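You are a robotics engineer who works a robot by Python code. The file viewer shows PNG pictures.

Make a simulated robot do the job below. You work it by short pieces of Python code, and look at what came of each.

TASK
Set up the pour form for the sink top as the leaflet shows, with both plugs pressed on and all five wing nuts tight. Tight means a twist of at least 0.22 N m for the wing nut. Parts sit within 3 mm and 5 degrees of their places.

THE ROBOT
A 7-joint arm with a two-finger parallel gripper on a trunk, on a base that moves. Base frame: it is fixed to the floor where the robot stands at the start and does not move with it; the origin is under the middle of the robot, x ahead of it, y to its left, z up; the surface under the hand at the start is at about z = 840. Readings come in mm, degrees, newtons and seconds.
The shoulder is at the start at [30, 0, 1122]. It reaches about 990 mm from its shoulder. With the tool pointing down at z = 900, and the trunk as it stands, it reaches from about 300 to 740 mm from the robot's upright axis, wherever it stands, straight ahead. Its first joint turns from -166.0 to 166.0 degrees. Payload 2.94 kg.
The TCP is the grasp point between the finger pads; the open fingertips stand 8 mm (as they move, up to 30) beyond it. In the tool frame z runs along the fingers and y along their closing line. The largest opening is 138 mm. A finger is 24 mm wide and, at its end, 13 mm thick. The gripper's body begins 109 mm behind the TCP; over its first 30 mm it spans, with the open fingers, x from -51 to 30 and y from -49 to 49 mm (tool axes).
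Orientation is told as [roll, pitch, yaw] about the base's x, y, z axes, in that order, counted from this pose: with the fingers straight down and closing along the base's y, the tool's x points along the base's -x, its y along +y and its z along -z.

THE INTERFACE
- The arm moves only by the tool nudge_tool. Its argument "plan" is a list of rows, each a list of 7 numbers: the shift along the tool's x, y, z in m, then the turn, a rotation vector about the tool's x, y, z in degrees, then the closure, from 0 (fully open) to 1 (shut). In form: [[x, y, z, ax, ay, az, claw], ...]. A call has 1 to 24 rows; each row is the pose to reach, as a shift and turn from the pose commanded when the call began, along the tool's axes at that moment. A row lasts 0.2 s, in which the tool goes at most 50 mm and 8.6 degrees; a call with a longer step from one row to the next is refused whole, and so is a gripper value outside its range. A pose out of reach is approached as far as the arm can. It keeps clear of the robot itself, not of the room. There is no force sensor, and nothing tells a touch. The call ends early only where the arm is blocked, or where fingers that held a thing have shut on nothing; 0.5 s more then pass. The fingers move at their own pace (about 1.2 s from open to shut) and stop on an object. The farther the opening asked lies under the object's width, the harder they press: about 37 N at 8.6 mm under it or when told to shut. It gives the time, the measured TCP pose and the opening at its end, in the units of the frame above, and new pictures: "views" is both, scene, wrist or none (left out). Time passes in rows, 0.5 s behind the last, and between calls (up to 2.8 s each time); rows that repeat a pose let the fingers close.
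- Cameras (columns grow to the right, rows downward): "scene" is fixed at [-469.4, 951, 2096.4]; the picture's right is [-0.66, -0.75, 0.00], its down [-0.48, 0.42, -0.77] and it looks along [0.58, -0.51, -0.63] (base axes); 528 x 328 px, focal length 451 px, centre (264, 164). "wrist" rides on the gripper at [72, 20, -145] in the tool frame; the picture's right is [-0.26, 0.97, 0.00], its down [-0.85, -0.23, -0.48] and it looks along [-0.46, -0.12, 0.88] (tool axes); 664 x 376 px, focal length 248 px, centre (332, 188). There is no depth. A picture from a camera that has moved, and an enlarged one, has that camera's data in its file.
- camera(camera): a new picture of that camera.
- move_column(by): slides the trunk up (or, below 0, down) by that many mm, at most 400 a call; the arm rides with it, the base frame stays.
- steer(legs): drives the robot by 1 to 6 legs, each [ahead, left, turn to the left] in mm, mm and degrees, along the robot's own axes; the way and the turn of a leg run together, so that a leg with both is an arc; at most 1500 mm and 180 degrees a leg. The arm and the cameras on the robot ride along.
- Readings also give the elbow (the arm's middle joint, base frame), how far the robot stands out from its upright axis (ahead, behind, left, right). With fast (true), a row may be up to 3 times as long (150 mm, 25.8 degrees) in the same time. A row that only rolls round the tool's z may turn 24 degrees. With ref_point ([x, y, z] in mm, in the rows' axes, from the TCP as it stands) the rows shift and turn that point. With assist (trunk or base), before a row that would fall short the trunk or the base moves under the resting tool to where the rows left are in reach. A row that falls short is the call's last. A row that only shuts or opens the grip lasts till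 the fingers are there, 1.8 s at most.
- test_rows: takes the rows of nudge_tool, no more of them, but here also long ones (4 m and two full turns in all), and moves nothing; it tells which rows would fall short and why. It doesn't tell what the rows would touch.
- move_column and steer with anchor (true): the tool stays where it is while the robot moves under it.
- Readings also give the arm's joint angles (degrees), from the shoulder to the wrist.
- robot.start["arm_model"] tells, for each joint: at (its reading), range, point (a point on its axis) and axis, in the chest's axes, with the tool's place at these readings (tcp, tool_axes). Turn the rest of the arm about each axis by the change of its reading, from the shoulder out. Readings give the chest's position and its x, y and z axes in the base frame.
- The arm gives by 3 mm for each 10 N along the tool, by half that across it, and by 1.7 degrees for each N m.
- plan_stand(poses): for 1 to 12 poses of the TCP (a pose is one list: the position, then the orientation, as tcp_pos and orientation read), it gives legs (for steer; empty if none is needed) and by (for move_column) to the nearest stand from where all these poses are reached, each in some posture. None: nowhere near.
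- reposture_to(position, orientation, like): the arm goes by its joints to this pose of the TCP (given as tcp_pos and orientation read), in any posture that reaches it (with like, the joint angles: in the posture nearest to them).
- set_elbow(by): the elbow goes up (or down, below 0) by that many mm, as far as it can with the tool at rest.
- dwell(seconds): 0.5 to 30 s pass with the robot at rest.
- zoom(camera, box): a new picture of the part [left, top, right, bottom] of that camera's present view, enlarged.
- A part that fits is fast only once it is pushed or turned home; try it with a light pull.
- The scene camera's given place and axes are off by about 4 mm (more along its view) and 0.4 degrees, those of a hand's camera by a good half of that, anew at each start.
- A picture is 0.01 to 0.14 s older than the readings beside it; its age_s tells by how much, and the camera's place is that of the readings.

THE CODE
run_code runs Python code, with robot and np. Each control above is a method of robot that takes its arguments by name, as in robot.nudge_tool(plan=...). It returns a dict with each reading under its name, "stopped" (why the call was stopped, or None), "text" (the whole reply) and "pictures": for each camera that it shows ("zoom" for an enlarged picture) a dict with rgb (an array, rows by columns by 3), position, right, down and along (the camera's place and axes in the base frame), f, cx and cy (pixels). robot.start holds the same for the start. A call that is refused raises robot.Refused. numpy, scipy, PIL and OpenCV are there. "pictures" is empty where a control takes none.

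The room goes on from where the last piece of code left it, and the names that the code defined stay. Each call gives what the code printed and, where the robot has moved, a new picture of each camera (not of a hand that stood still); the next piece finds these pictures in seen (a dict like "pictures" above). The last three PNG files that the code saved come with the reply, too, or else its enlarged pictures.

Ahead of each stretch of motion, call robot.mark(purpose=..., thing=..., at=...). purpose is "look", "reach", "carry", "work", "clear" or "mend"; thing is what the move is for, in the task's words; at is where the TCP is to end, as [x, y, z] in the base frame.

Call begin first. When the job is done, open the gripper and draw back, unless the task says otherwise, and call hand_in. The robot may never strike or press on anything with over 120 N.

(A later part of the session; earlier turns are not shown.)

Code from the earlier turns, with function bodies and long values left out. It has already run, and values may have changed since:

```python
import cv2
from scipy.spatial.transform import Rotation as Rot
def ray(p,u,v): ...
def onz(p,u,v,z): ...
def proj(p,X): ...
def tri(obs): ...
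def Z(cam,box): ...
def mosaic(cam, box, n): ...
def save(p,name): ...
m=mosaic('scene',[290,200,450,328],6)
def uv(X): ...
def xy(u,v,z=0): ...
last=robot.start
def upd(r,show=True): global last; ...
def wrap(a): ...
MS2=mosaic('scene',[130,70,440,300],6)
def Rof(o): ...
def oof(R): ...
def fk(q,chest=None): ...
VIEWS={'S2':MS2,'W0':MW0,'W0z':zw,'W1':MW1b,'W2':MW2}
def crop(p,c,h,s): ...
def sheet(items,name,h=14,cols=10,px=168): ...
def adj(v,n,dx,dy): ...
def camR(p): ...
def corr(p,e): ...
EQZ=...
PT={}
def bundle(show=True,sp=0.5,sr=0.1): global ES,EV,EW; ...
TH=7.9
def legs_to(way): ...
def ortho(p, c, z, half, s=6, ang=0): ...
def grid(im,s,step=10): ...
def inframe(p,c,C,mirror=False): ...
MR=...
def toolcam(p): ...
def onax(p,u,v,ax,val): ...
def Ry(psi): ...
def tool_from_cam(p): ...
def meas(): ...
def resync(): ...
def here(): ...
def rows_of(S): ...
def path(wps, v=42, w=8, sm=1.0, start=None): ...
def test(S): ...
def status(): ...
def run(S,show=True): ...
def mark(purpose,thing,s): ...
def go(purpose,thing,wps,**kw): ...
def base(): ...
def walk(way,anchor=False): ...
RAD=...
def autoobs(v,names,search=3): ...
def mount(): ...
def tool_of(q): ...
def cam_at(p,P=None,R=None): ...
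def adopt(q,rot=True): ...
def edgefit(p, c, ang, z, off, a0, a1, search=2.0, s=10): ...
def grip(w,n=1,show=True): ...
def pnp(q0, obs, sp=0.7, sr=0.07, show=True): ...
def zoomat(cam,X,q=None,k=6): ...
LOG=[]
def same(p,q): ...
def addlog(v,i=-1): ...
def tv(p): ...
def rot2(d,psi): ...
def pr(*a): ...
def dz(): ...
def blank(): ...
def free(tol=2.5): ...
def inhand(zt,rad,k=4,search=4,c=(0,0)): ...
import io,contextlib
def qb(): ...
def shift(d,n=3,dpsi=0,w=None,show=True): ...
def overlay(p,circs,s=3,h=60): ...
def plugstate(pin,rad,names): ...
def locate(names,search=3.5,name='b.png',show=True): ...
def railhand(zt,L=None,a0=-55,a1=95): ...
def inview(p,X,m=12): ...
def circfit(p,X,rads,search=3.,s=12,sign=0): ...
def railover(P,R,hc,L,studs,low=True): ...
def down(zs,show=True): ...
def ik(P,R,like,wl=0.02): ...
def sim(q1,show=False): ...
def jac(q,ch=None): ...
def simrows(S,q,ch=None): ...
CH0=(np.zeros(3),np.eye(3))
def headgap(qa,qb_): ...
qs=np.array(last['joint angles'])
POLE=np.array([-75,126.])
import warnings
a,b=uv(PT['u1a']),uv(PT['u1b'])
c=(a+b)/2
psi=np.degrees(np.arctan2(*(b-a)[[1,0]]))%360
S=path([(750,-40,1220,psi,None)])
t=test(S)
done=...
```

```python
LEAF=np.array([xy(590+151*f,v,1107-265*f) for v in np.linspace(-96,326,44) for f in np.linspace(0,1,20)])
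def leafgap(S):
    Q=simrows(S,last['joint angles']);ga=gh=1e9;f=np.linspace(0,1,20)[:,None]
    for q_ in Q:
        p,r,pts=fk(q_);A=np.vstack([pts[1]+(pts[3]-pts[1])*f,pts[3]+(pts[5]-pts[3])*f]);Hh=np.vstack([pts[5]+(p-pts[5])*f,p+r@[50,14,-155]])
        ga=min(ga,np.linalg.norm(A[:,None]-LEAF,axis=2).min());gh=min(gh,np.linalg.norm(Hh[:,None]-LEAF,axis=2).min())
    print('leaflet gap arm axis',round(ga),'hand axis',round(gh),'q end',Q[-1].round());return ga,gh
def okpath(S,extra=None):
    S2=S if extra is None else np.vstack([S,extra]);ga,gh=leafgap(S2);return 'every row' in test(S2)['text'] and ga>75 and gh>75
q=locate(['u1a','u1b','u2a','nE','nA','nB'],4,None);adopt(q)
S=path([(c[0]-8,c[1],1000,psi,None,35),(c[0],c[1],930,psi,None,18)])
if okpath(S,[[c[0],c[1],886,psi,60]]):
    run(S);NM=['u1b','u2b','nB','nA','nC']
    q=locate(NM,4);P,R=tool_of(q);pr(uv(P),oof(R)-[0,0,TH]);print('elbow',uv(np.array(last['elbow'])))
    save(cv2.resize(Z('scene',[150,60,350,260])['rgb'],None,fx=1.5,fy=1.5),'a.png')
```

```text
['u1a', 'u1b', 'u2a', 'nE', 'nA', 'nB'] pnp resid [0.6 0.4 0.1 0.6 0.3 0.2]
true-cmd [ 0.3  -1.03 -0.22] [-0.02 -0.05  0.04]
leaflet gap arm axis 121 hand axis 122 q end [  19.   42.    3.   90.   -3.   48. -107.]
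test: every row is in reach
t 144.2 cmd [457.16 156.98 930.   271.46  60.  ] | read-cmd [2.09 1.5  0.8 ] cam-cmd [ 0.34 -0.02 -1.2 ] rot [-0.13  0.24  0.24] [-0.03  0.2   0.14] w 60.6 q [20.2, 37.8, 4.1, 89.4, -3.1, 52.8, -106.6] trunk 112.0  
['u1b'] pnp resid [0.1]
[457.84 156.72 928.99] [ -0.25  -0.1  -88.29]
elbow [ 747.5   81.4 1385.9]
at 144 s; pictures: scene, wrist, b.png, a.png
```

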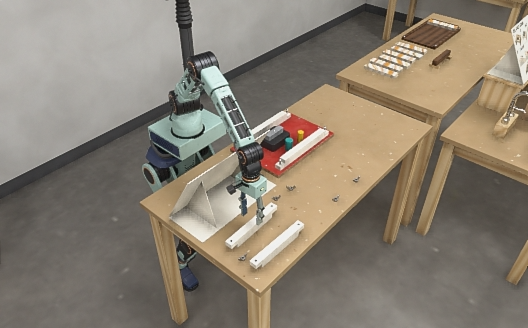

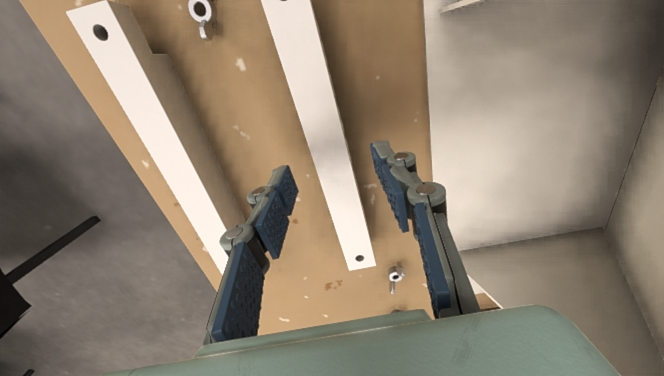

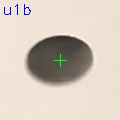

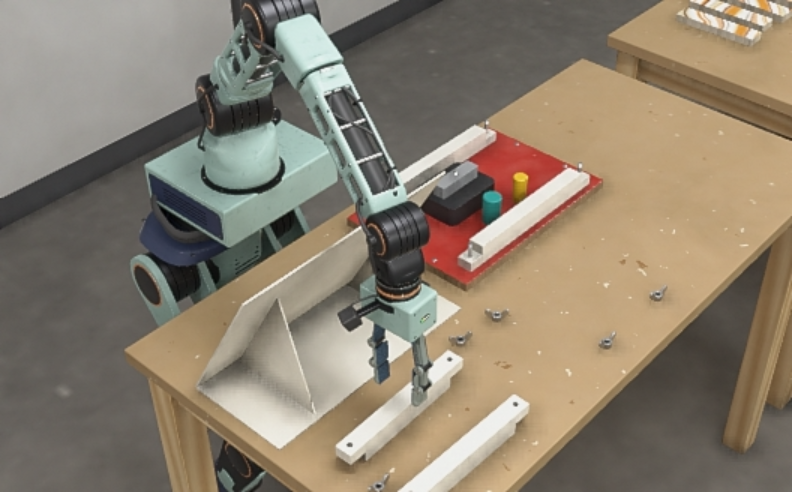

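```python
q=locate(['u1b','u2a','nE'],4,None);adopt(q)
go('reach','short rail',[(c[0],c[1],886,psi,None)],v=10,sm=.7)
def shorthand(zt,pitch):
    # rail pose in the hand from its visible hole and edges
    p,e=railhand(zt,None,-55,95);X=uv(circfit(p,xy(115,.7,-(zt-pitch)),4.7,4));pr('hole in hand',X);return X,e
if free(3):
    grip(18);q=locate(['nB','nA','u2b','u1b'],4);P,R=tool_of(q);pr(uv(P),oof(R)-[0,0,TH])
    HH=[R.T@(PT[n]-[0,0,40]-P) for n in ('u1a','u1b')];pr(HH)
    hc=np.r_[(HH[0]+HH[1])/2,0,(HH[0]-HH[1])[2]/2];hc[1]=.7;X,e=shorthand(hc[2]-40,hc[4])
    cL=uv((PT['sFL']+PT['sNL'])/2);tg=cL[:2]-rot2([-hc[0],hc[1]],180)
    S=path([(450,None,985,None,None,22),(450,-170,1020,255,None,35),(590,-215,1020,185,None,35),(tg[0],tg[1]-5,1010,180,None,25),(tg[0],tg[1],975,180,None,14),(tg[0],tg[1],953,180,None,8)])
    if okpath(S,[[tg[0],tg[1],900,180,18]]):
        mark('carry','short rail',[tg[0],tg[1],905]);run(S);NM=['sC','teal2','yel2','scFL','scNL','nA','nB','sNR','nD']
        q=locate(NM,4);P,R=tool_of(q);pr(uv(P),oof(R)-[0,0,TH]);print('elbow',uv(np.array(last['elbow'])))
        X,e=shorthand(hc[2]-40,hc[4]);railover(P,R,hc,115,['sFL','sNL'],False)
```

```text
['u1b', 'u2a', 'nE'] pnp resid [0.1 0.4 0.4]
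true-cmd [ 0.76  0.24 -0.43] [-0.12  0.24  0.23]
t 145.9 cmd [457.16 156.98 886.   271.46  60.  ] | read-cmd [1.22 1.12 0.3 ] cam-cmd [-1.23  0.33 -0.48] rot [ 0.37 -0.07 -0.28] [ 0.33 -0.15 -0.26] w 60.6 q [19.7, 42.0, 3.7, 89.9, -3.8, 48.2, -105.4] trunk 112.0  
t 146.9 cmd [457.16 156.98 886.   271.46  18.  ] | read-cmd [1.03 1.15 0.3 ] cam-cmd [-1.38  0.39 -0.41] rot [ 0.38 -0.09 -0.29] [ 0.33 -0.15 -0.26] w 30.2 q [19.6, 42.0, 3.7, 89.9, -3.8, 48.3, -105.4] trunk 112.0  
['u1b'] pnp resid [0.2]
[456.41 157.07 885.87] [  0.16   0.35 -88.81]
[array([114.64,   0.08,  46.39]), array([-115.4 ,    1.16,   44.98])]
edges [(-14.12, 0.19, 0.97), (15.48, 0.27, 0.55)]
hole in hand [115.19   1.24  -4.98]
leaflet gap arm axis 125 hand axis 83 q end [-36.  14.  -3. 137.   2.  29.  32.]
test: every row is in reach
t 155.0 cmd [ 716.22 -178.53  953.    180.     18.  ] | read-cmd [-0.71  1.1   0.6 ] cam-cmd [-0.88  0.35  0.53] rot [ 0.25 -0.24  0.02] [ 0.13 -0.18  0.1 ] w 30.2 q [-35.6, 6.3, -2.7, 134.6, 0.6, 39.4, 32.5] trunk 112.0  
['sC', 'teal2', 'yel2', 'scFL', 'nA'] pnp resid [2.3 2.5 0.8 1.5 0.6]
[ 714.26 -178.36  952.77] [  -0.39    0.23 -179.94]
elbow [ 920.3  -42.1 1476.7]
edges [(-14.09, 0.19, 0.92), (15.53, 0.22, 0.45)]
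hole in hand [115.22   1.27  -4.98]
sFL hole-stud [-1.75  0.83 -1.24]
   scene hole - model [0.31 0.18 0.  ]
sNL hole-stud [-1.79  0.12 -0.77]
   scene hole - model [-0.   -0.29  0.  ]
at 155 s; pictures: scene, wrist, b.png, a.png
```

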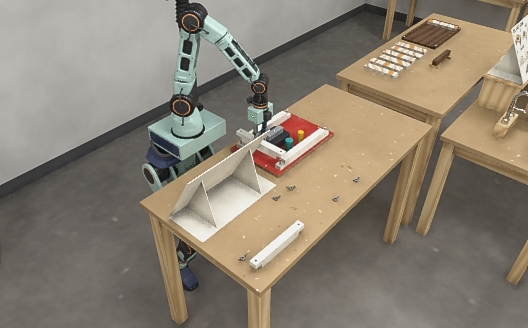

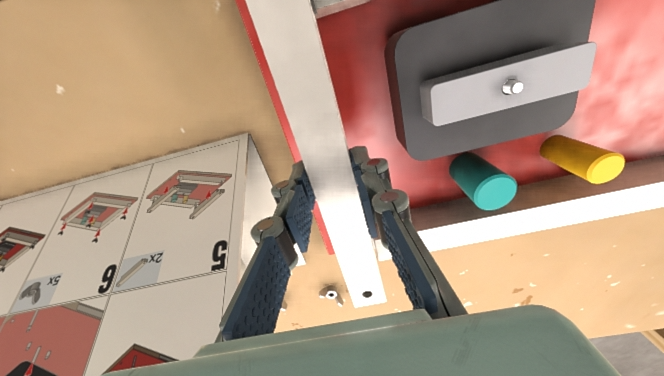

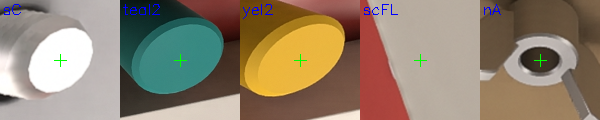

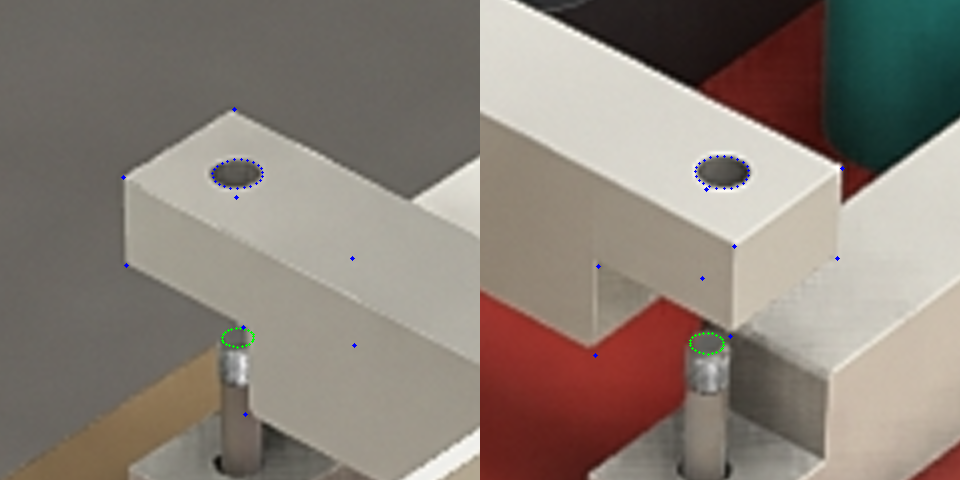

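```python
hc[0]=-.25;hc[1]=.75;hc[3]=-.5;NM=['sC','teal2','yel2','nA']
def railerr(P,R,hc,L,studs):
    D=[uv(P+R@[hc[0]+sg*L,hc[1]+sg*hc[3],hc[2]+sg*hc[4]-20]-PT[st]) for sg,st in zip((1,-1),studs)]
    return (D[0]+D[1])/2,np.degrees((D[0][1]-D[1][1])/(2*L))
q=locate(NM,4,None);P,R=tool_of(q);d,a=railerr(P,R,hc,115,['sFL','sNL']);pr(d,a)
adopt(q,False);shift([-d[0],-d[1],-(d[2]-2)],5,-a)
q=locate(NM,4,None);P,R=tool_of(q);d,a=railerr(P,R,hc,115,['sFL','sNL']);pr(d,a);railover(P,R,hc,115,['sFL','sNL'],False)
```

```text
['sC', 'teal2', 'yel2', 'nA'] pnp resid [1.8 2.2 1.  1.1]
[-1.59  0.24 18.99] 0.39265949841027037
true-cmd [-1.82  0.11 -0.24] [ 0.41 -0.17  0.03]
t 156.3 cmd [ 715.98 -178.65  935.77  179.61   18.  ] | read-cmd [-0.   -0.46  1.93] cam-cmd [-1.    0.09  0.96] rot [ 0.27 -0.33 -0.  ] [ 0.14 -0.28 -0.01] w 30.2 q [-35.6, 8.5, -2.5, 135.6, 0.8, 36.2, 33.0] trunk 112.0  
['sC', 'teal2', 'yel2', 'nA'] pnp resid [2.  2.6 0.9 1.2]
[-0.56 -0.17  2.7 ] -0.05836575178582657
sFL hole-stud [ -0.41  -0.14 -17.31]
   scene hole - model [-0.47  0.01  0.  ]
sNL hole-stud [ -0.45   0.09 -17.3 ]
   scene hole - model [-0.43  0.36  0.  ]
at 156 s; pictures: scene, wrist, a.png
```

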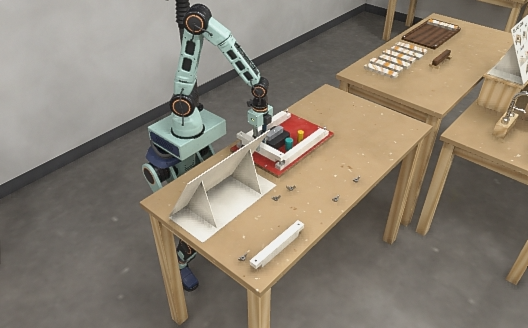

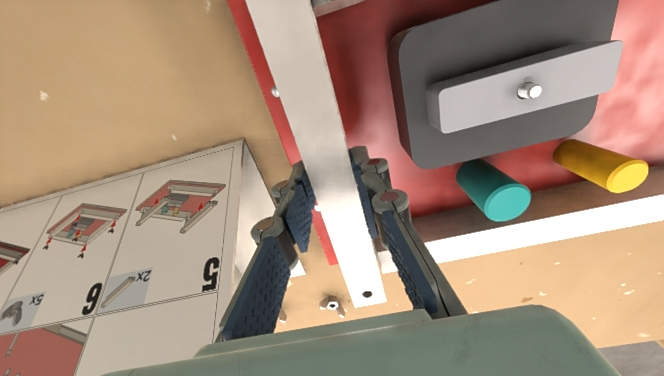

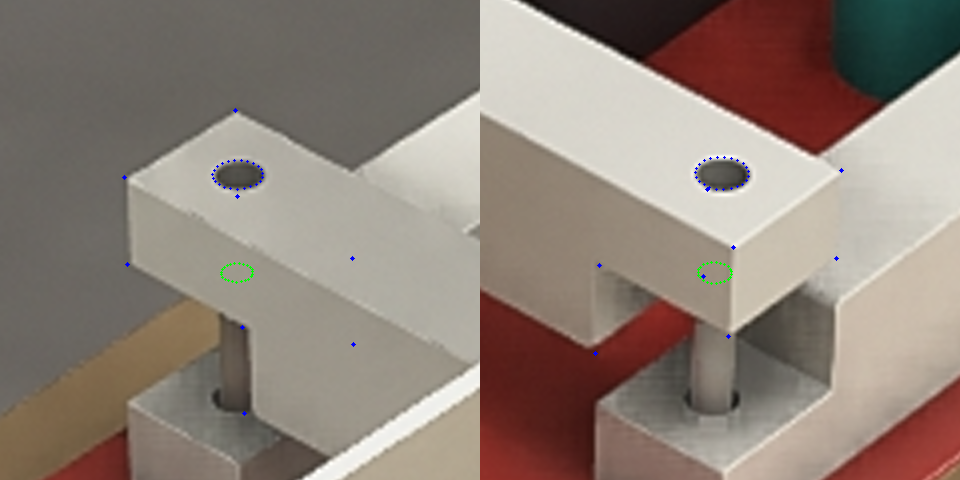

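```python
adopt(q,False);s=here()+[.55,0,0,0.03,0]
down((935.5,934,932.5,931,928.5,926,924,922,920))
q=locate(NM,4,None);P,R=tool_of(q);d,a=railerr(P,R,hc,115,['sFL','sNL']);pr(uv(P),oof(R)-[0,0,TH],d,a)
X,p=inhand(4.98,4.7,6,4,(115,1.2));pr(X)
if P[2]<921 and abs(X[0]-115.2)<1 and abs(oof(R)[1])<.6:
    down((917,913,909,906,903.8))
    q=locate(NM,4,None);P,R=tool_of(q);pr(uv(P),oof(R)-[0,0,TH])
railover(P,R,hc,115,['sFL','sNL'],False)
```

```text
true-cmd [-0.6  -0.19  0.7 ] [ 0.46 -0.29 -0.03]
t 158.6 cmd [ 715.93 -178.84  920.    179.64   18.  ] | read-cmd [1.91 0.78 0.4 ] cam-cmd [ 0.36  1.37 -0.3 ] rot [ 0.23 -0.34 -0.07] [ 0.14 -0.28 -0.04] w 30.2 q [-35.5, 10.9, -2.3, 136.4, 1.0, 33.0, 32.9] trunk 112.0  
['sC', 'teal2', 'yel2', 'nA'] pnp resid [1.4 2.2 1.6 1.5]
[ 716.22 -179.39  919.72] [  -0.45    0.26 -180.43] [  0.25  -0.71 -14.05] -0.06593615558493103
[115.17   1.23  -4.98]
t 160.0 cmd [ 715.93 -178.84  903.8   179.64   18.  ] | read-cmd [2.25 0.33 2.3 ] cam-cmd [ 0.39 -1.31  0.88] rot [ 0.14 -0.19  0.03] [ 0.04 -0.3   0.06] w 30.2 q [-35.4, 13.2, -2.1, 137.1, 1.3, 30.0, 32.6] trunk 112.0  
['sC', 'teal2'] pnp resid [0.8 1.1]
[ 716.77 -179.85  903.84] [  -0.15    0.28 -180.38]
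sFL hole-stud [  0.93  -1.29 -50.06]
   scene hole - model [0.53 0.01 0.  ]
sNL hole-stud [  0.89  -1.21 -49.8 ]
   scene hole - model [ 0.36 -0.05  0.  ]
at 160 s; pictures: scene, wrist, a.png
```

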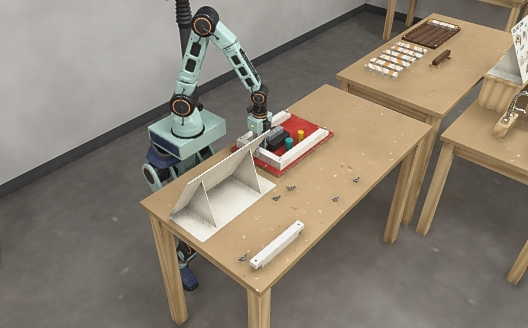

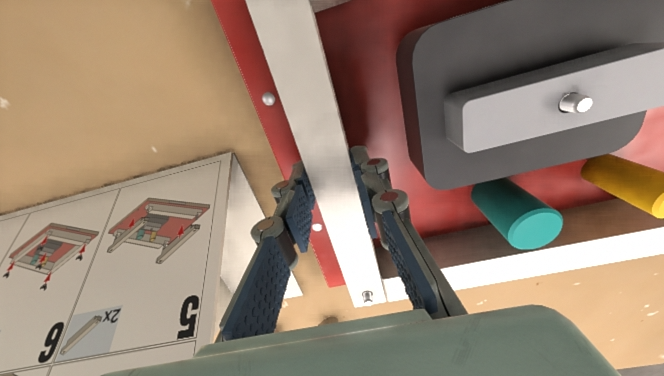

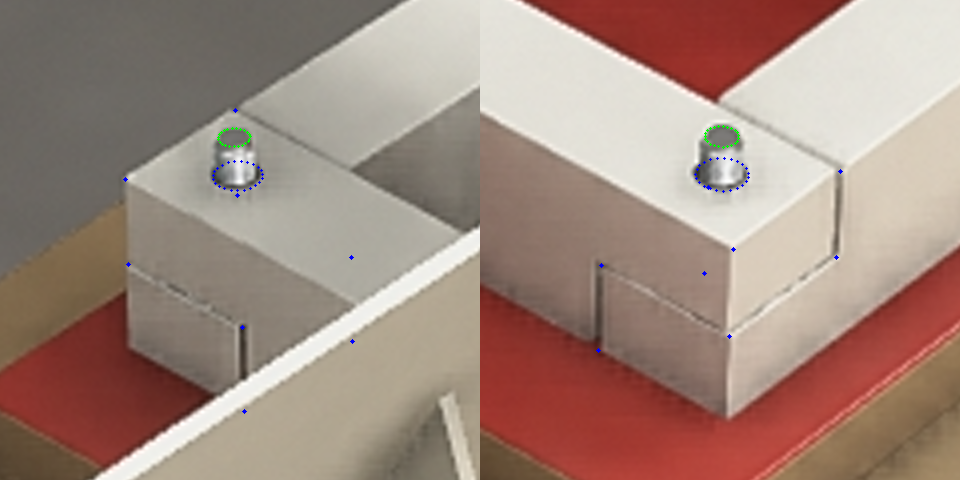

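```python
a,b=uv(PT['u2a']),uv(PT['u2b']);c=(a+b)/2;psi=np.degrees(np.arctan2(*(b-a)[[1,0]]))%360;pr(c,psi)
s=here();s0=[s[0],s[1],905,s[3],48]
S=path([(None,None,940,None,None,12),(710,-185,985,None,None,22),(590,-220,995,195,None,35),(440,-160,1000,230,60,35),(c[0],c[1],985,psi,None,35),(c[0],c[1],930,psi,None,15)],start=s0)
if okpath(S,[[c[0],c[1],886,psi,60]]):
    mark('clear','short rail',[710,-185,985]);run([s0],False)
    mark('reach','short rail',[c[0],c[1],886]);run(S)
    q=locate(['u2b','nE','nB','nA','nC'],4);P,R=tool_of(q);pr(uv(P),oof(R)-[0,0,TH]);print('elbow',uv(np.array(last['elbow'])))
```

```text
[326.65 164.79 880.21] 268.4536614283947
leaflet gap arm axis 120 hand axis 84 q end [  17.   64.    7.   47.   -7.   69. -100.]
test: every row is in reach
t 168.5 cmd [326.65 164.79 930.   268.45  60.  ] | read-cmd [ 3.33  2.14 -1.2 ] cam-cmd [ 3.29  0.76 -2.1 ] rot [ 0.24  0.01 -0.48] [ 0.21 -0.08 -0.45] w 60.6 q [17.1, 60.4, 6.4, 46.7, -6.1, 73.2, -100.0] trunk 112.0  
['u2b', 'nB'] pnp resid [0.4 0.3]
[329.49 165.38 928.87] [  0.02   0.19 -92.03]
elbow [ 664.    90.4 1271.8]
at 168 s; pictures: scene, wrist, b.png
```

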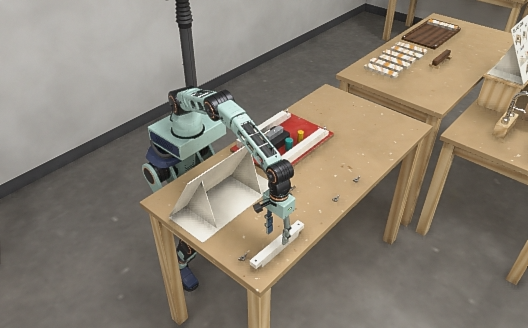

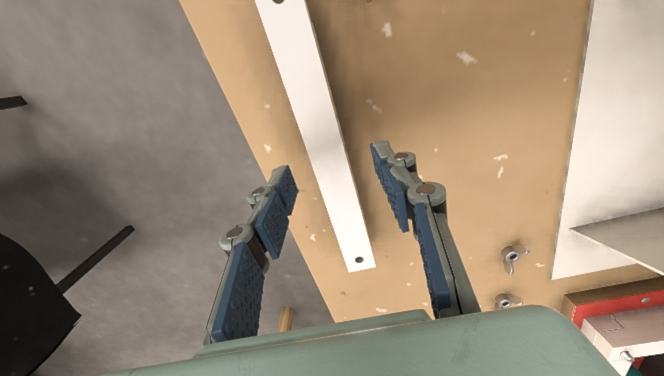

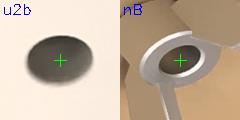

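```python
adopt(q)
go('reach','short rail',[(c[0],c[1],922,psi,None),(c[0]-.4,c[1],886,psi,None)],v=10,sm=.7)
if free(3):
    grip(18);q=locate(['nB','u2b'],4);P,R=tool_of(q);pr(uv(P),oof(R)-[0,0,TH])
    HH=[R.T@(PT[n]-[0,0,40]-P) for n in ('u2a','u2b')];pr(HH)
    hc=np.r_[(HH[0]+HH[1])/2,0,(HH[0]-HH[1])[2]/2];hc[1]=.7;X,e=shorthand(hc[2]-40,hc[4])
    cL=uv((PT['sFR']+PT['sNR'])/2);tg=cL[:2]-rot2([-hc[0],hc[1]],180)
    S=path([(335,None,975,None,None,22),(430,-190,1020,250,None,36),(tg[0],tg[1],1015,180,None,36),(tg[0],tg[1],975,180,None,14),(tg[0],tg[1],955,180,None,8)])
    if okpath(S,[[tg[0],tg[1],900,180,18]]):
        mark('carry','short rail',[tg[0],tg[1],905]);run(S);NM=['sC','teal2','yel2','scFR','nC','nD']
        q=locate(NM,4);P,R=tool_of(q);pr(uv(P),oof(R)-[0,0,TH]);print('elbow',uv(np.array(last['elbow'])))
        X,e=shorthand(hc[2]-40,hc[4]);hc[0]=115-X[0];hc[3]=hc[1]-X[1];railover(P,R,hc,115,['sFR','sNR'],False)
```

```text
true-cmd [ 2.84  0.59 -1.13] [ 0.2  -0.   -0.49]
t 170.3 cmd [326.25 164.79 886.   268.45  60.  ] | read-cmd [ 0.96  1.81 -0.4 ] cam-cmd [ 0.87 -0.2  -1.33] rot [-0.05 -0.47  0.09] [-0.04 -0.51  0.05] w 60.6 q [17.1, 64.4, 6.6, 46.1, -6.3, 70.3, -100.4] trunk 112.0  
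t 171.2 cmd [326.25 164.79 886.   268.45  18.  ] | read-cmd [ 0.96  1.81 -0.3 ] cam-cmd [ 0.87 -0.18 -1.25] rot [-0.04 -0.51  0.09] [-0.04 -0.51  0.05] w 29.8 q [17.1, 64.4, 6.5, 46.1, -6.3, 70.3, -100.4] trunk 112.0  
['nB', 'u2b'] pnp resid [0.4 0.7]
[325.74 165.1  885.93] [  0.49  -0.12 -91.46]
[array([114.79,   0.69,  45.48]), array([-115.15,    0.34,   45.98])]
edges [(-14.15, 0.02, 0.97), (15.43, 0.15, 0.69)]
hole in hand [115.29   0.77  -5.98]
leaflet gap arm axis 123 hand axis 147 q end [-63.  44.  -2.  84.   2.  52.  61.]
test: every row is in reach
t 179.0 cmd [ 715.86 -508.56  955.    180.     18.  ] | read-cmd [3.84 4.16 1.9 ] cam-cmd [3.48 4.02 1.79] rot [ 0.01 -0.09  0.02] [-0.17 -0.23 -0.  ] w 29.8 q [-64.4, 38.5, -3.5, 83.1, 2.8, 58.4, 60.3] trunk 112.0  
['sC', 'teal2', 'scFR'] pnp resid [2.1 4.9 0.5]
[ 718.59 -505.65  956.2 ] [   0.07    0.17 -179.94]
elbow [ 874.6 -229.6 1380.3]
edges [(-14.12, 0.03, 0.79), (15.56, 0.04, 0.58)]
hole in hand [115.26   0.83  -5.98]
sFR hole-stud [2.8  3.13 2.98]
   scene hole - model [ 0.94 -1.5   0.  ]
sNR hole-stud [2.78 2.57 1.8 ]
   scene hole - model [ 0.62 -0.97  0.  ]
at 179 s; pictures: scene, wrist, b.png, a.png
```

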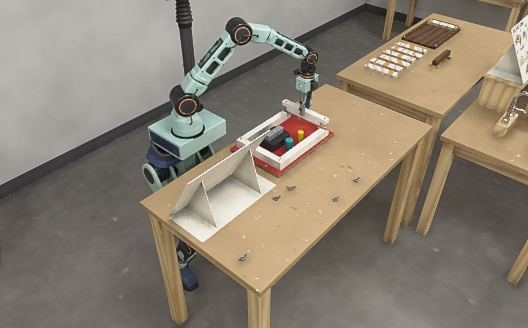

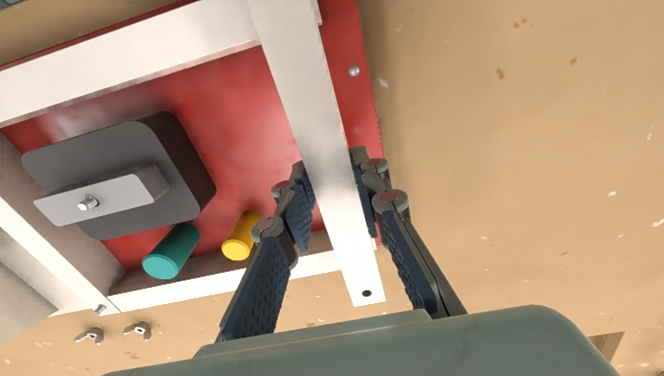

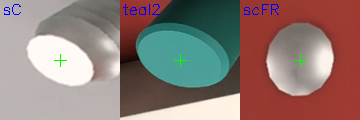

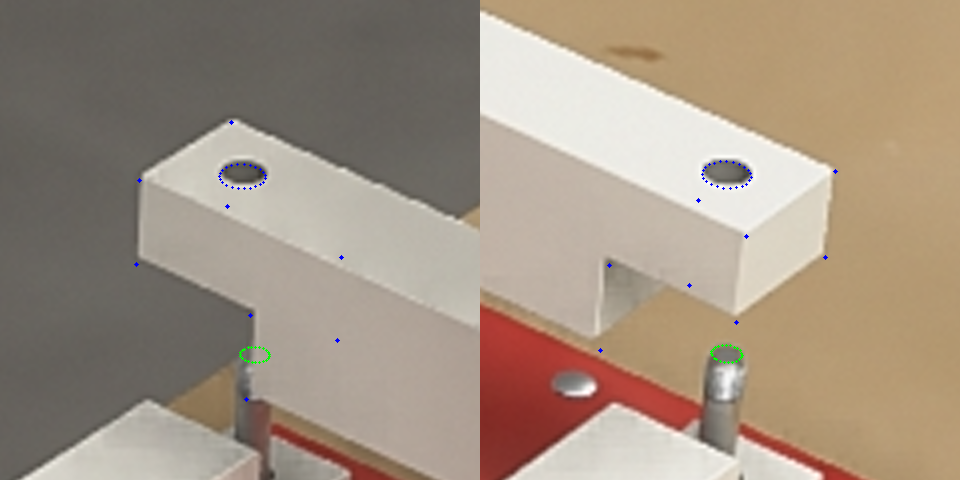

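```python
EQZ.append(['teal2','yel2'])
seenpos=[]
for i,L in enumerate(LOG):
    if 'teal2' in L['obs'] and len(L['obs'])>=3:
        p=L['raw']['position']
        if any(np.linalg.norm(p-a)<25 for a in seenpos) or np.linalg.norm(p-VIEWS['W14']['position'])<2 or 'scFL' in L['obs']: continue
        seenpos.append(p);addlog('WL%d'%i,i);print(i,list(L['obs']))
with contextlib.redirect_stdout(io.StringIO()) as f: bundle(False,sp=0.7,sr=0.08)
print('\n'.join(l for l in f.getvalue().split('\n') if 'rms' in l or l[:2] in('EW','ES')))
pr({n:uv(PT[n]) for n in ['teal2','pT','yel2','pY','sC','sFL','sFR','sNL','sNR','cNL','nA']},mount()[0])
NM=['sC','teal2','scFR','sNL','nA']
q=locate(NM,4);P,R=tool_of(q);X,e=shorthand(hc[2]-40,hc[4]);hc[0]=115-X[0];hc[1]=(e[0][0]+e[1][0])/2;hc[3]=hc[1]-X[1]
d,a=railerr(P,R,hc,115,['sFR','sNR']);pr(uv(P),d,a);railover(P,R,hc,115,['sFR','sNR'],False)
```

```text
26 ['nD', 'scFR', 'sFR', 'teal2', 'sC']
28 ['nD', 'scFR', 'sFR', 'teal2', 'sC']
32 ['nD', 'sC', 'teal2', 'yel2', 'sNL']
33 ['scFR', 'teal2', 'yel2', 'sC']
36 ['teal2', 'yel2', 'sC']
42 ['sC', 'teal2', 'yel2', 'nA']
44 ['sC', 'teal2', 'yel2', 'nA']
48 ['sC', 'teal2', 'scFR']
S2 rms 0.9 {'rF2': array([-1.7, -0.1])}
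W0 rms 0.84 {'teal': array([-0.3,  1.5])}
W0z rms 0.86 {}
W1 rms 0.35 {}
W2 rms 1.04 {'yel': array([1. , 1.7])}
W3 rms 0.61 {}
W4 rms 0.43 {}
W5 rms 0.23 {}
W6 rms 0.27 {}
W7 rms 0.32 {}
W8 rms 0.58 {}
W9 rms 0.18 {}
W10 rms 0.24 {}
W11 rms 0.23 {}
W12 rms 0.28 {}
W13 rms 0.05 {}
W14 rms 0.14 {}
WL26 rms 0.14 {}
WL28 rms 0.21 {}
WL32 rms 0.38 {}
WL33 rms 0.26 {}
WL36 rms 0.83 {}
WL42 rms 0.45 {}
WL44 rms 0.48 {}
WL48 rms 0.27 {}
ES [-0.71 -2.9  -4.03  0.27  0.12 -0.25] [1.42 2.49 2.24 0.04 0.04 0.03] 
EW [-0.41 -2.61 -0.13 -0.06 -0.02 -0.02] [0.22 1.46 2.68 0.03 0.03 0.04]
{'teal2': array([ 652.5 , -304.42,  915.61]), 'pT': array([ 652.38, -304.2 ,  874.92]), 'yel2': array([ 653.  , -389.01,  915.63]), 'pY': array([ 652.66, -389.19,  874.98]), 'sC': array([ 740.85, -304.24,  932.44]), 'sFL': array([ 830.79, -179.43,  908.27]), 'sFR': array([ 830.74, -509.19,  908.27]), 'sNL': array([ 600.91, -179.12,  908.28]), 'sNR': array([ 600.8 , -509.16,  908.26]), 'cNL': array([ 571.99, -134.45,  858.77]), 'nA': array([ 488.99, -115.63,  851.07])} [  74.38   20.22 -143.87]
['sC', 'teal2', 'scFR', 'sNL', 'nA'] pnp resid [0.4 0.3 0.2 0.1 0.6]
edges [(-13.94, 0.06, 0.79), (15.74, 0.07, 0.59)]
hole in hand [115.34   1.07  -5.98]
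[ 718.78 -505.26  956.77] [ 2.74  2.95 22.78] 0.16706558198558252
sFR hole-stud [2.82 3.24 3.35]
   scene hole - model [ 0.5  -1.18  0.  ]
sNR hole-stud [2.77 2.57 2.21]
   scene hole - model [ 0.19 -0.33  0.  ]
at 179 s; pictures: b.png, a.png
```

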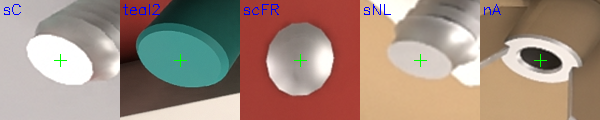

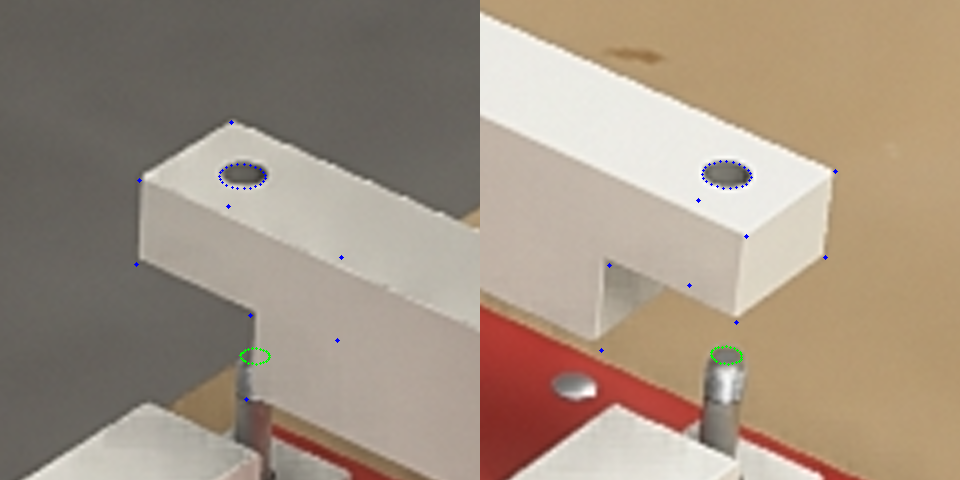

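```python
A=np.vstack([np.hstack([camR(L['raw'])@MR.T,np.eye(3)]) for L in LOG]);b=np.concatenate([L['raw']['position']-L['read'][0] for L in LOG]);x=np.linalg.lstsq(A,b,rcond=None)[0];pr('MP,b',x,np.std(A@x-b))
adopt(q,False);shift([-d[0],-d[1]+.2,-(d[2]-2)],5,-a*.7)
q=locate(NM,4,None);P,R=tool_of(q);d,a=railerr(P,R,hc,115,['sFR','sNR']);pr(d,a);railover(P,R,hc,115,['sFR','sNR'],False)
```

```text
MP,b [  71.69   19.07 -135.49   -0.3    -1.25    8.84] 0.8481145761807979
true-cmd [2.92 3.3  1.77] [-0.11 -0.18  0.08]
t 180.4 cmd [ 716.04 -508.02  935.99  179.88   18.  ] | read-cmd [ 0.5  -0.29  0.11] cam-cmd [-0.12 -1.64 -0.29] rot [-0.17 -0.21  0.13] [-0.17 -0.23  0.12] w 29.8 q [-64.3, 40.7, -3.3, 82.9, 2.9, 56.5, 60.2] trunk 112.0  
['sC', 'teal2', 'scFR', 'sNL', 'nA'] pnp resid [0.1 0.3 0.3 0.3 0.1]
[ 0.39 -0.57  2.24] 0.1537254881488756
sFR hole-stud [  0.49  -0.31 -17.14]
   scene hole - model [ 0.36 -0.8   0.  ]
sNR hole-stud [  0.43  -0.93 -18.39]
   scene hole - model [ 0.24 -0.35  0.  ]
at 180 s; pictures: scene, wrist, a.png
```

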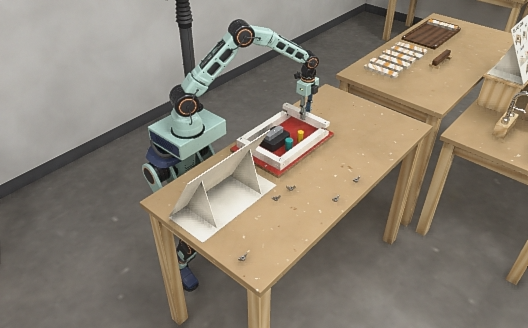

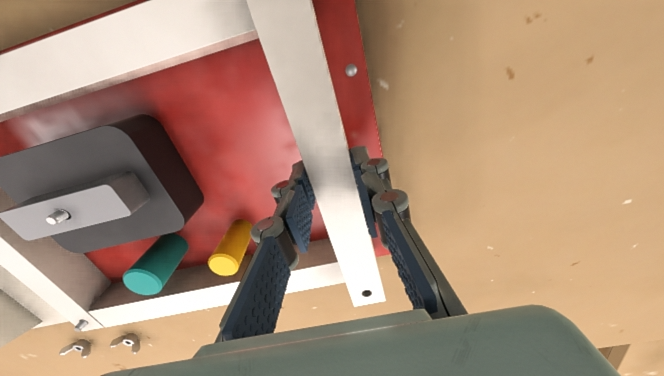

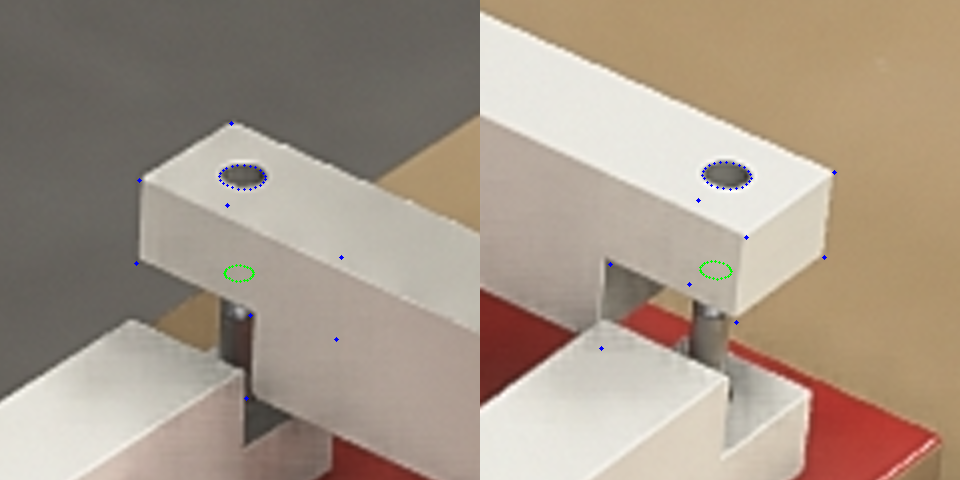

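```python
adopt(q,False);s=here()+[-.45,.6,0,-.08,0]
down((935.2,934,932.5,931,928.5,926,924,922,920))
q=locate(NM,4,None);P,R=tool_of(q);d,a=railerr(P,R,hc,115,['sFR','sNR']);pr(uv(P),oof(R)-[0,0,TH],d,a)
X,p=inhand(5.98,4.7,6,4,(115,1.2));pr(X)
if P[2]<921 and abs(X[0]-115.3)<1 and abs(oof(R)[1])<.6:
    down((917,913,909,906,903.8))
    q=locate(NM,4,None);P,R=tool_of(q);pr(uv(P),oof(R)-[0,0,TH])
railover(P,R,hc,115,['sFR','sNR'],False)
SC=corr(MS2,ES)
save(np.hstack([grid(ortho(zoomat('scene',PT[n]),PT[n],860.3,30,6),6,5) for n in ['nA','nB','nC','nD','nE']]),'b.png')
```

```text
true-cmd [ 0.38 -0.77  0.24] [-0.12 -0.21  0.18]
t 182.5 cmd [ 715.97 -508.18  920.    179.8    18.  ] | read-cmd [0.39 1.52 1.3 ] cam-cmd [-0.41 -0.7   0.78] rot [-0.1  -0.24  0.33] [-0.17 -0.23  0.1 ] w 29.8 q [-64.1, 41.8, -3.2, 83.7, 3.0, 54.5, 60.0] trunk 112.0  
['sC', 'teal2', 'scFR', 'sNL', 'nA'] pnp resid [0.2 0.6 0.4 0.2 0.3]
[ 715.38 -507.41  920.55] [   0.15    0.22 -179.99] [ -0.63   0.8  -13.44] 0.10517325218539772
[115.31   1.07  -5.98]
t 183.8 cmd [ 715.97 -508.18  903.8   179.8    18.  ] | read-cmd [ 1.5  -0.66  0.5 ] cam-cmd [ 0.22 -0.26 -0.25] rot [-0.16  0.14  0.27] [-0.31  0.06  0.3 ] w 29.8 q [-64.3, 43.1, -3.3, 84.4, 2.9, 52.4, 60.2] trunk 112.0  
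['teal2', 'scFR', 'sNL', 'nA'] pnp resid [1.  0.3 0.3 0.9]
[ 716.05 -507.64  904.64] [   0.21   -0.11 -179.93]
sFR hole-stud [ -0.12   0.8  -49.33]
   scene hole - model [ 1.44 -1.6   0.  ]
sNR hole-stud [ -0.18   0.15 -49.37]
   scene hole - model [ 0.48 -0.76  0.  ]
at 184 s; pictures: scene, wrist, a.png, b.png
```

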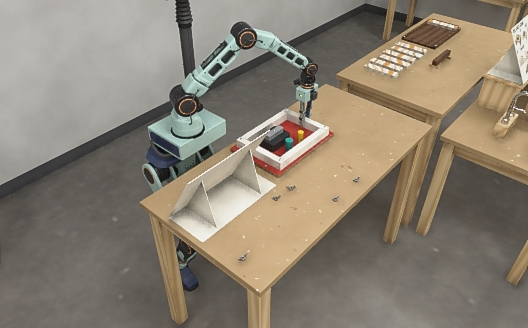

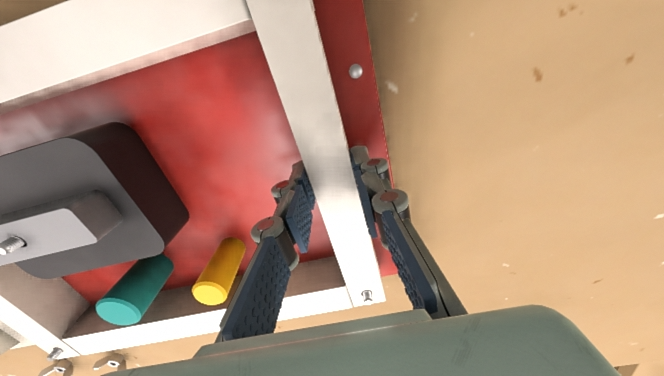

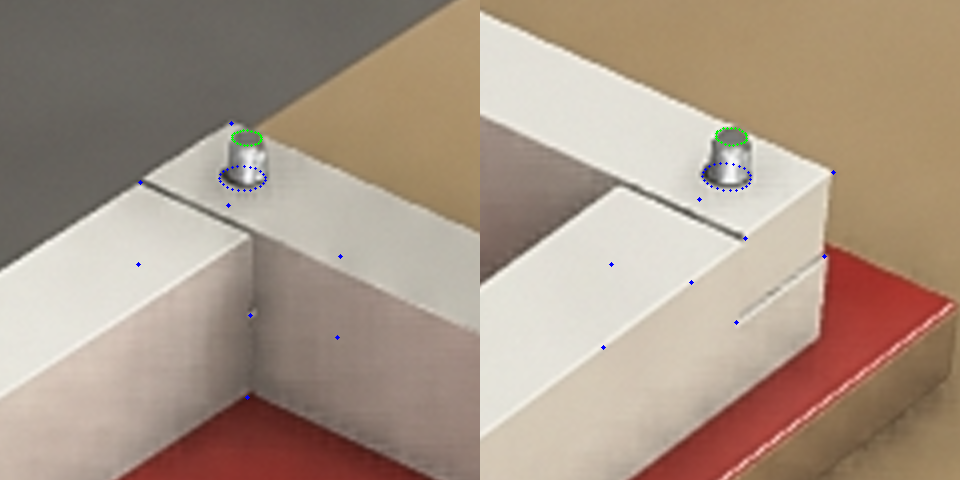

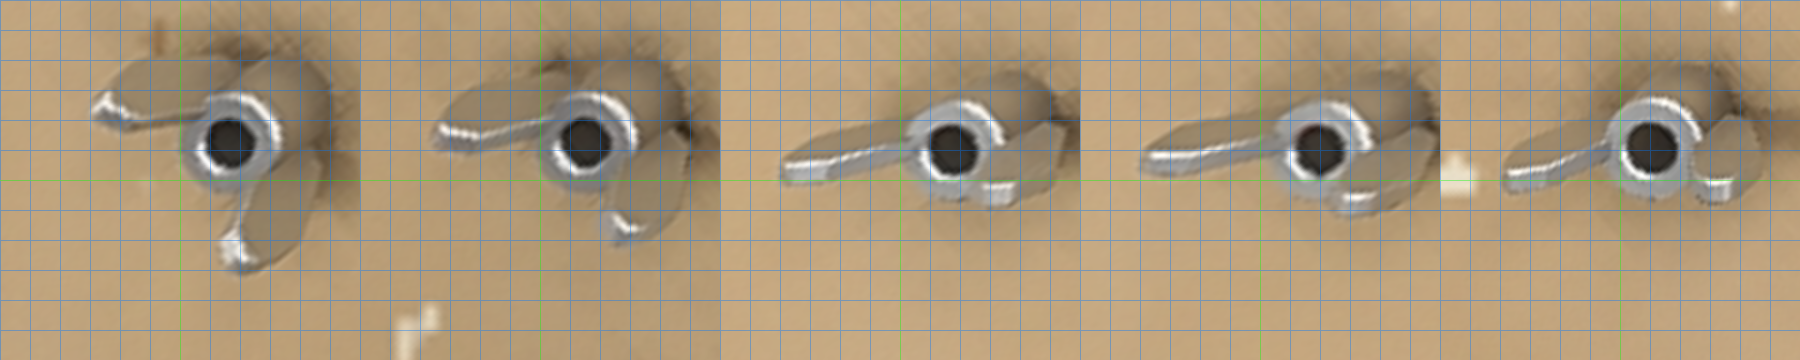

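```python
MP=np.array([71.8,19.15,-145.])
WANG={'nA':42,'nB':61.7,'nC':83.7,'nD':77.2,'nE':86.3}
ZT=PT['nA'][2]-11
n=uv(PT['nA']);pr(n,ZT)
s=here();s0=[s[0],s[1],905,s[3],48]
def runfast(wps,purpose,thing,at,extra=None,start=None,gap=75):
    for w_ in (20,8):
        S=path(wps,w=w_,start=start);S2=S if extra is None else np.vstack([S,extra]);ga,gh=leafgap(S2)
        assert 'every row' in test(S2)['text'] and min(ga,gh)>gap
        mark(purpose,thing,at)
        try: run(S);return
        except robot.Refused as ex: print('refused',ex);assert np.allclose(here()[:3],s_[:3] if (s_:=start) is not None else here()[:3])
wps=[(None,None,940,None,None,12),(710,-505,990,None,None,22),(520,-350,995,100,40,35),(n[0]-10,n[1]-30,975,45,36,35),(n[0],n[1],940,42,None,20),(n[0],n[1],905,42,None,12)]
S=path(wps,w=20,start=s0);print(len(S))
if okpath(S,[[n[0],n[1],870,42,36]]):
    mark('clear','short rail',[710,-505,990]);run([s0],False)
    runfast(wps,'reach','wing nut',[n[0],n[1],871])
    q=locate(['nA','nB','nC','sNL','scNL','scFL','nE'],4);P,R=tool_of(q);pr(uv(P),oof(R)-[0,0,TH])
    save(grid(ortho(zoomat('wrist',PT['nA'],q,4),PT['nA'],ZT+19.5,25,8,42),8,5),'a.png')
```

```text
[ 488.99 -115.63  851.07] 840.0652454318591
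26
leaflet gap arm axis 95 hand axis 103 q end [-37.  43. -33. 101.  31.  46. 127.]
test: every row is in reach
leaflet gap arm axis 118 hand axis 103 q end [-39.  40. -35. 100.  29.  50. 129.]
test: every row is in reach
refused row 8 steps farther than a row can; nothing moved
leaflet gap arm axis 118 hand axis 103 q end [-39.  40. -35. 100.  29.  50. 129.]
test: every row is in reach
t 191.3 cmd [ 488.99 -115.63  905.     42.     36.  ] | read-cmd [-0.92 -1.27 -1.5 ] cam-cmd [-2.13 -0.51 -2.12] rot [ 0.12 -0.18  0.47] [ 0.15 -0.13  0.6 ] w 36.6 q [-38.6, 40.1, -35.0, 99.5, 28.8, 49.8, 128.5] trunk 112.0  
['nA', 'sNL'] pnp resid [0.3 0.1]
[ 487.7  -116.9   903.06] [-0.1  -0.21 42.47]
at 191 s; pictures: scene, wrist, b.png, a.png
```

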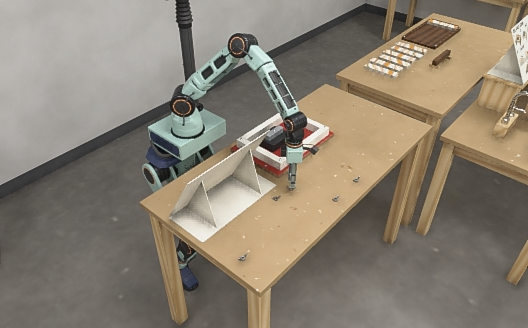

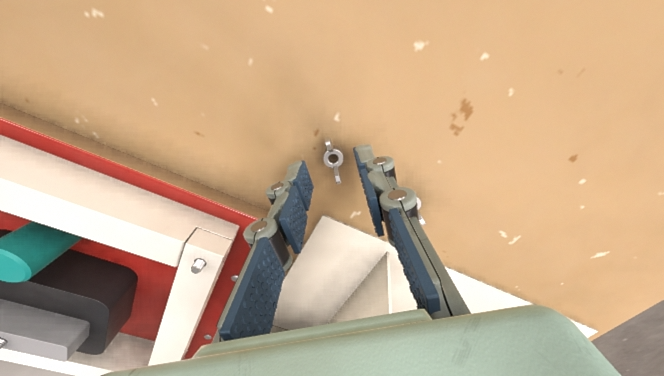

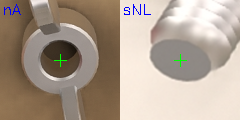

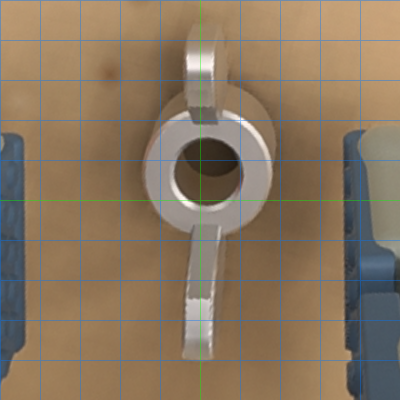

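```python
adopt(q)
go('reach','wing nut',[(n[0],n[1],895,42,None,8),(n[0],n[1],877,42,None,8),(n[0],n[1],870,42,None,4)],sm=.5)
q=locate(['nA','nB','sNL'],3);P,R=tool_of(q);pr(uv(P),oof(R)-[0,0,TH],R.T@(PT['nA']-P))
if free(3) and abs((R.T@(PT['nA']-P))[0])<1.0:
    grip(0);q=locate(['nB','sNL'],3);P2,R2=tool_of(q);pr(uv(P2))
    zt=P[2]-PT['nA'][2];h,p=inhand(zt,[4.3,8],5);pr(h);save(p,'a.png')
```

```text
true-cmd [-1.29 -1.27 -1.94] [ 0.1  -0.21  0.47]
t 193.1 cmd [ 488.99 -115.63  870.     42.     36.  ] | read-cmd [-0.03  0.83  1.2 ] cam-cmd [0.22 0.21 1.25] rot [ 0.   -0.14  0.02] [ 0.23 -0.19 -0.1 ] w 36.6 q [-37.2, 43.0, -33.1, 100.5, 31.0, 46.0, 127.2] trunk 112.0  
['nA', 'sNL'] pnp resid [0.3 0.3]
[ 489.35 -115.31  870.77] [-0.08 -0.09 42.  ] [ 0.51  0.04 19.7 ]
t 193.9 cmd [ 488.99 -115.63  870.     42.      0.  ] | read-cmd [-0.04  0.73  1.  ] cam-cmd [0.23 0.2  0.95] rot [-0.   -0.14  0.02] [ 0.23 -0.19 -0.1 ] w 17.4 q [-37.2, 43.1, -33.1, 100.5, 31.1, 46.0, 127.2] trunk 112.0  
['sNL'] pnp resid [0.1]
[ 489.04 -115.42  870.68]
[ -0.42  -0.06 -19.7 ]
at 194 s; pictures: scene, wrist, b.png, a.png
```

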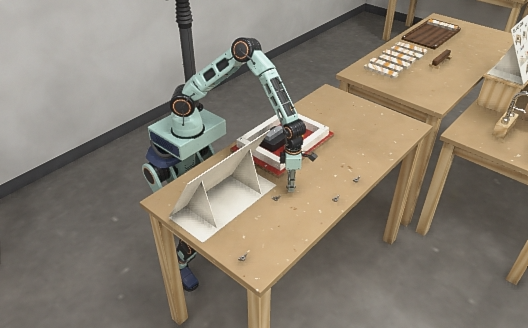

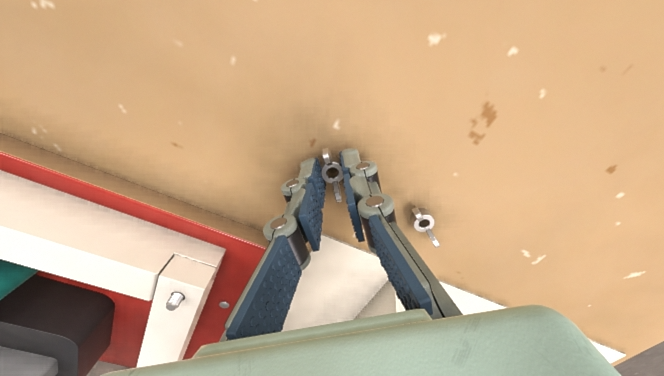

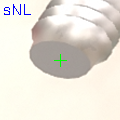

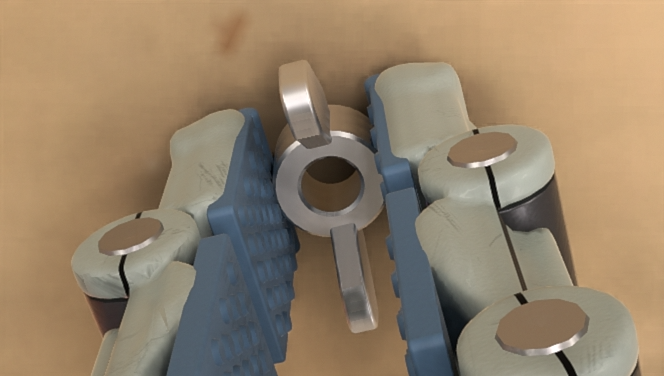

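```python
FIX=['sC','teal2','yel2','sNL','sNR','sFL','sFR','scFL','scNL','scFR','scNR','nB','nC','nD','nE']
BOXES=[(586,616,-524,-164,899.2),(816,846,-524,-164,899.2),(586,846,-524,-494,899.2),(586,846,-194,-164,899.2),(691,791,-369,-239,899.2),(727,755,-354,-254,923.2),(636,670,-321,-287,915),(640,666,-402,-376,915)]
def visible(excl=()):
    p=corr(robot.camera(camera='wrist')['pictures']['wrist'],EW);a=uv(p['position']);out=[]
    for n_ in FIX:
        if n_ in excl: continue
        r_=np.max(RAD[n_])*.8;ok=True
        for d in ([r_,0,0],[-r_,0,0],[0,r_,0],[0,-r_,0]):
            X=PT[n_]+d;L=a+(uv(X)-a)*np.linspace(0,.99,400)[:,None]
            if not inview(p,X,3) or any(((L[:,0]>b[0])&(L[:,0]<b[1])&(L[:,1]>b[2])&(L[:,1]<b[3])&(L[:,2]<b[4])).any() for b in BOXES): ok=False
            if ((L[:,1]>-96)&(L[:,2]<1107)&(abs(L[:,0]-(590+(1107-L[:,2])*.57))<3)).any(): ok=False
        if ok: out.append(n_)
    return out
def fixpose(excl=(),name='b.png',show=True):
    q=locate(visible(excl),4,name,show);P,R=tool_of(q);return q,P,R
def nuterr(st,P,R,h,zt): return uv(P+R@[-h[0],h[1],zt+11]-PT[st])
st='sNR';sp=uv(PT[st]);ps=200;tg=sp[:2]-rot2(h[:2],ps);z0=sp[2]+zt+11
S=path([(None,None,900,None,None,14),(480,-135,965,None,None,25),(540,-420,985,170,None,30),(tg[0],tg[1],980,ps,None,25),(tg[0],tg[1],z0+8,ps,None,10)]);print(len(S))
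if okpath(S,[[tg[0],tg[1],z0-10,ps,0]]):
    mark('carry','wing nut',[tg[0],tg[1],z0]);run(S)
    q,P,R=fixpose([st]);h,p=inhand(zt,[4.3,8],5);d=nuterr(st,P,R,h,zt);pr(uv(P),oof(R)-[0,0,TH],h,d)
    save(np.hstack([cv2.resize(overlay(zoomat('scene',PT[st]),[(P+R@[-h[0],h[1],zt+11],8,(0,0,255)),(PT[st],3,(0,255,0))],5,45),(376,376)),p['rgb']]),'a.png')
```

```text
31
leaflet gap arm axis 97 hand axis 103 q end [-53.  51.   0.  64.  -0.  65.  33.]
test: every row is in reach
t 201.0 cmd [ 600.43 -509.36  946.96  200.      0.  ] | read-cmd [-0.52 -0.53  1.34] cam-cmd [-2.38 -0.8   2.45] rot [-0.04  0.23 -0.35] [-0.22 -0.   -0.2 ] w 17.4 q [-52.2, 50.3, 1.1, 62.6, -0.9, 67.0, 33.7] trunk 112.0  
['yel2', 'scNR', 'nC'] pnp resid [2.5 1.6 0.6]
[ 598.84 -510.15  948.34] [   0.05   -0.21 -160.35] [ -0.39  -0.03 -19.7 ] [-1.69 -0.89  9.38]
at 201 s; pictures: scene, wrist, b.png, a.png
```

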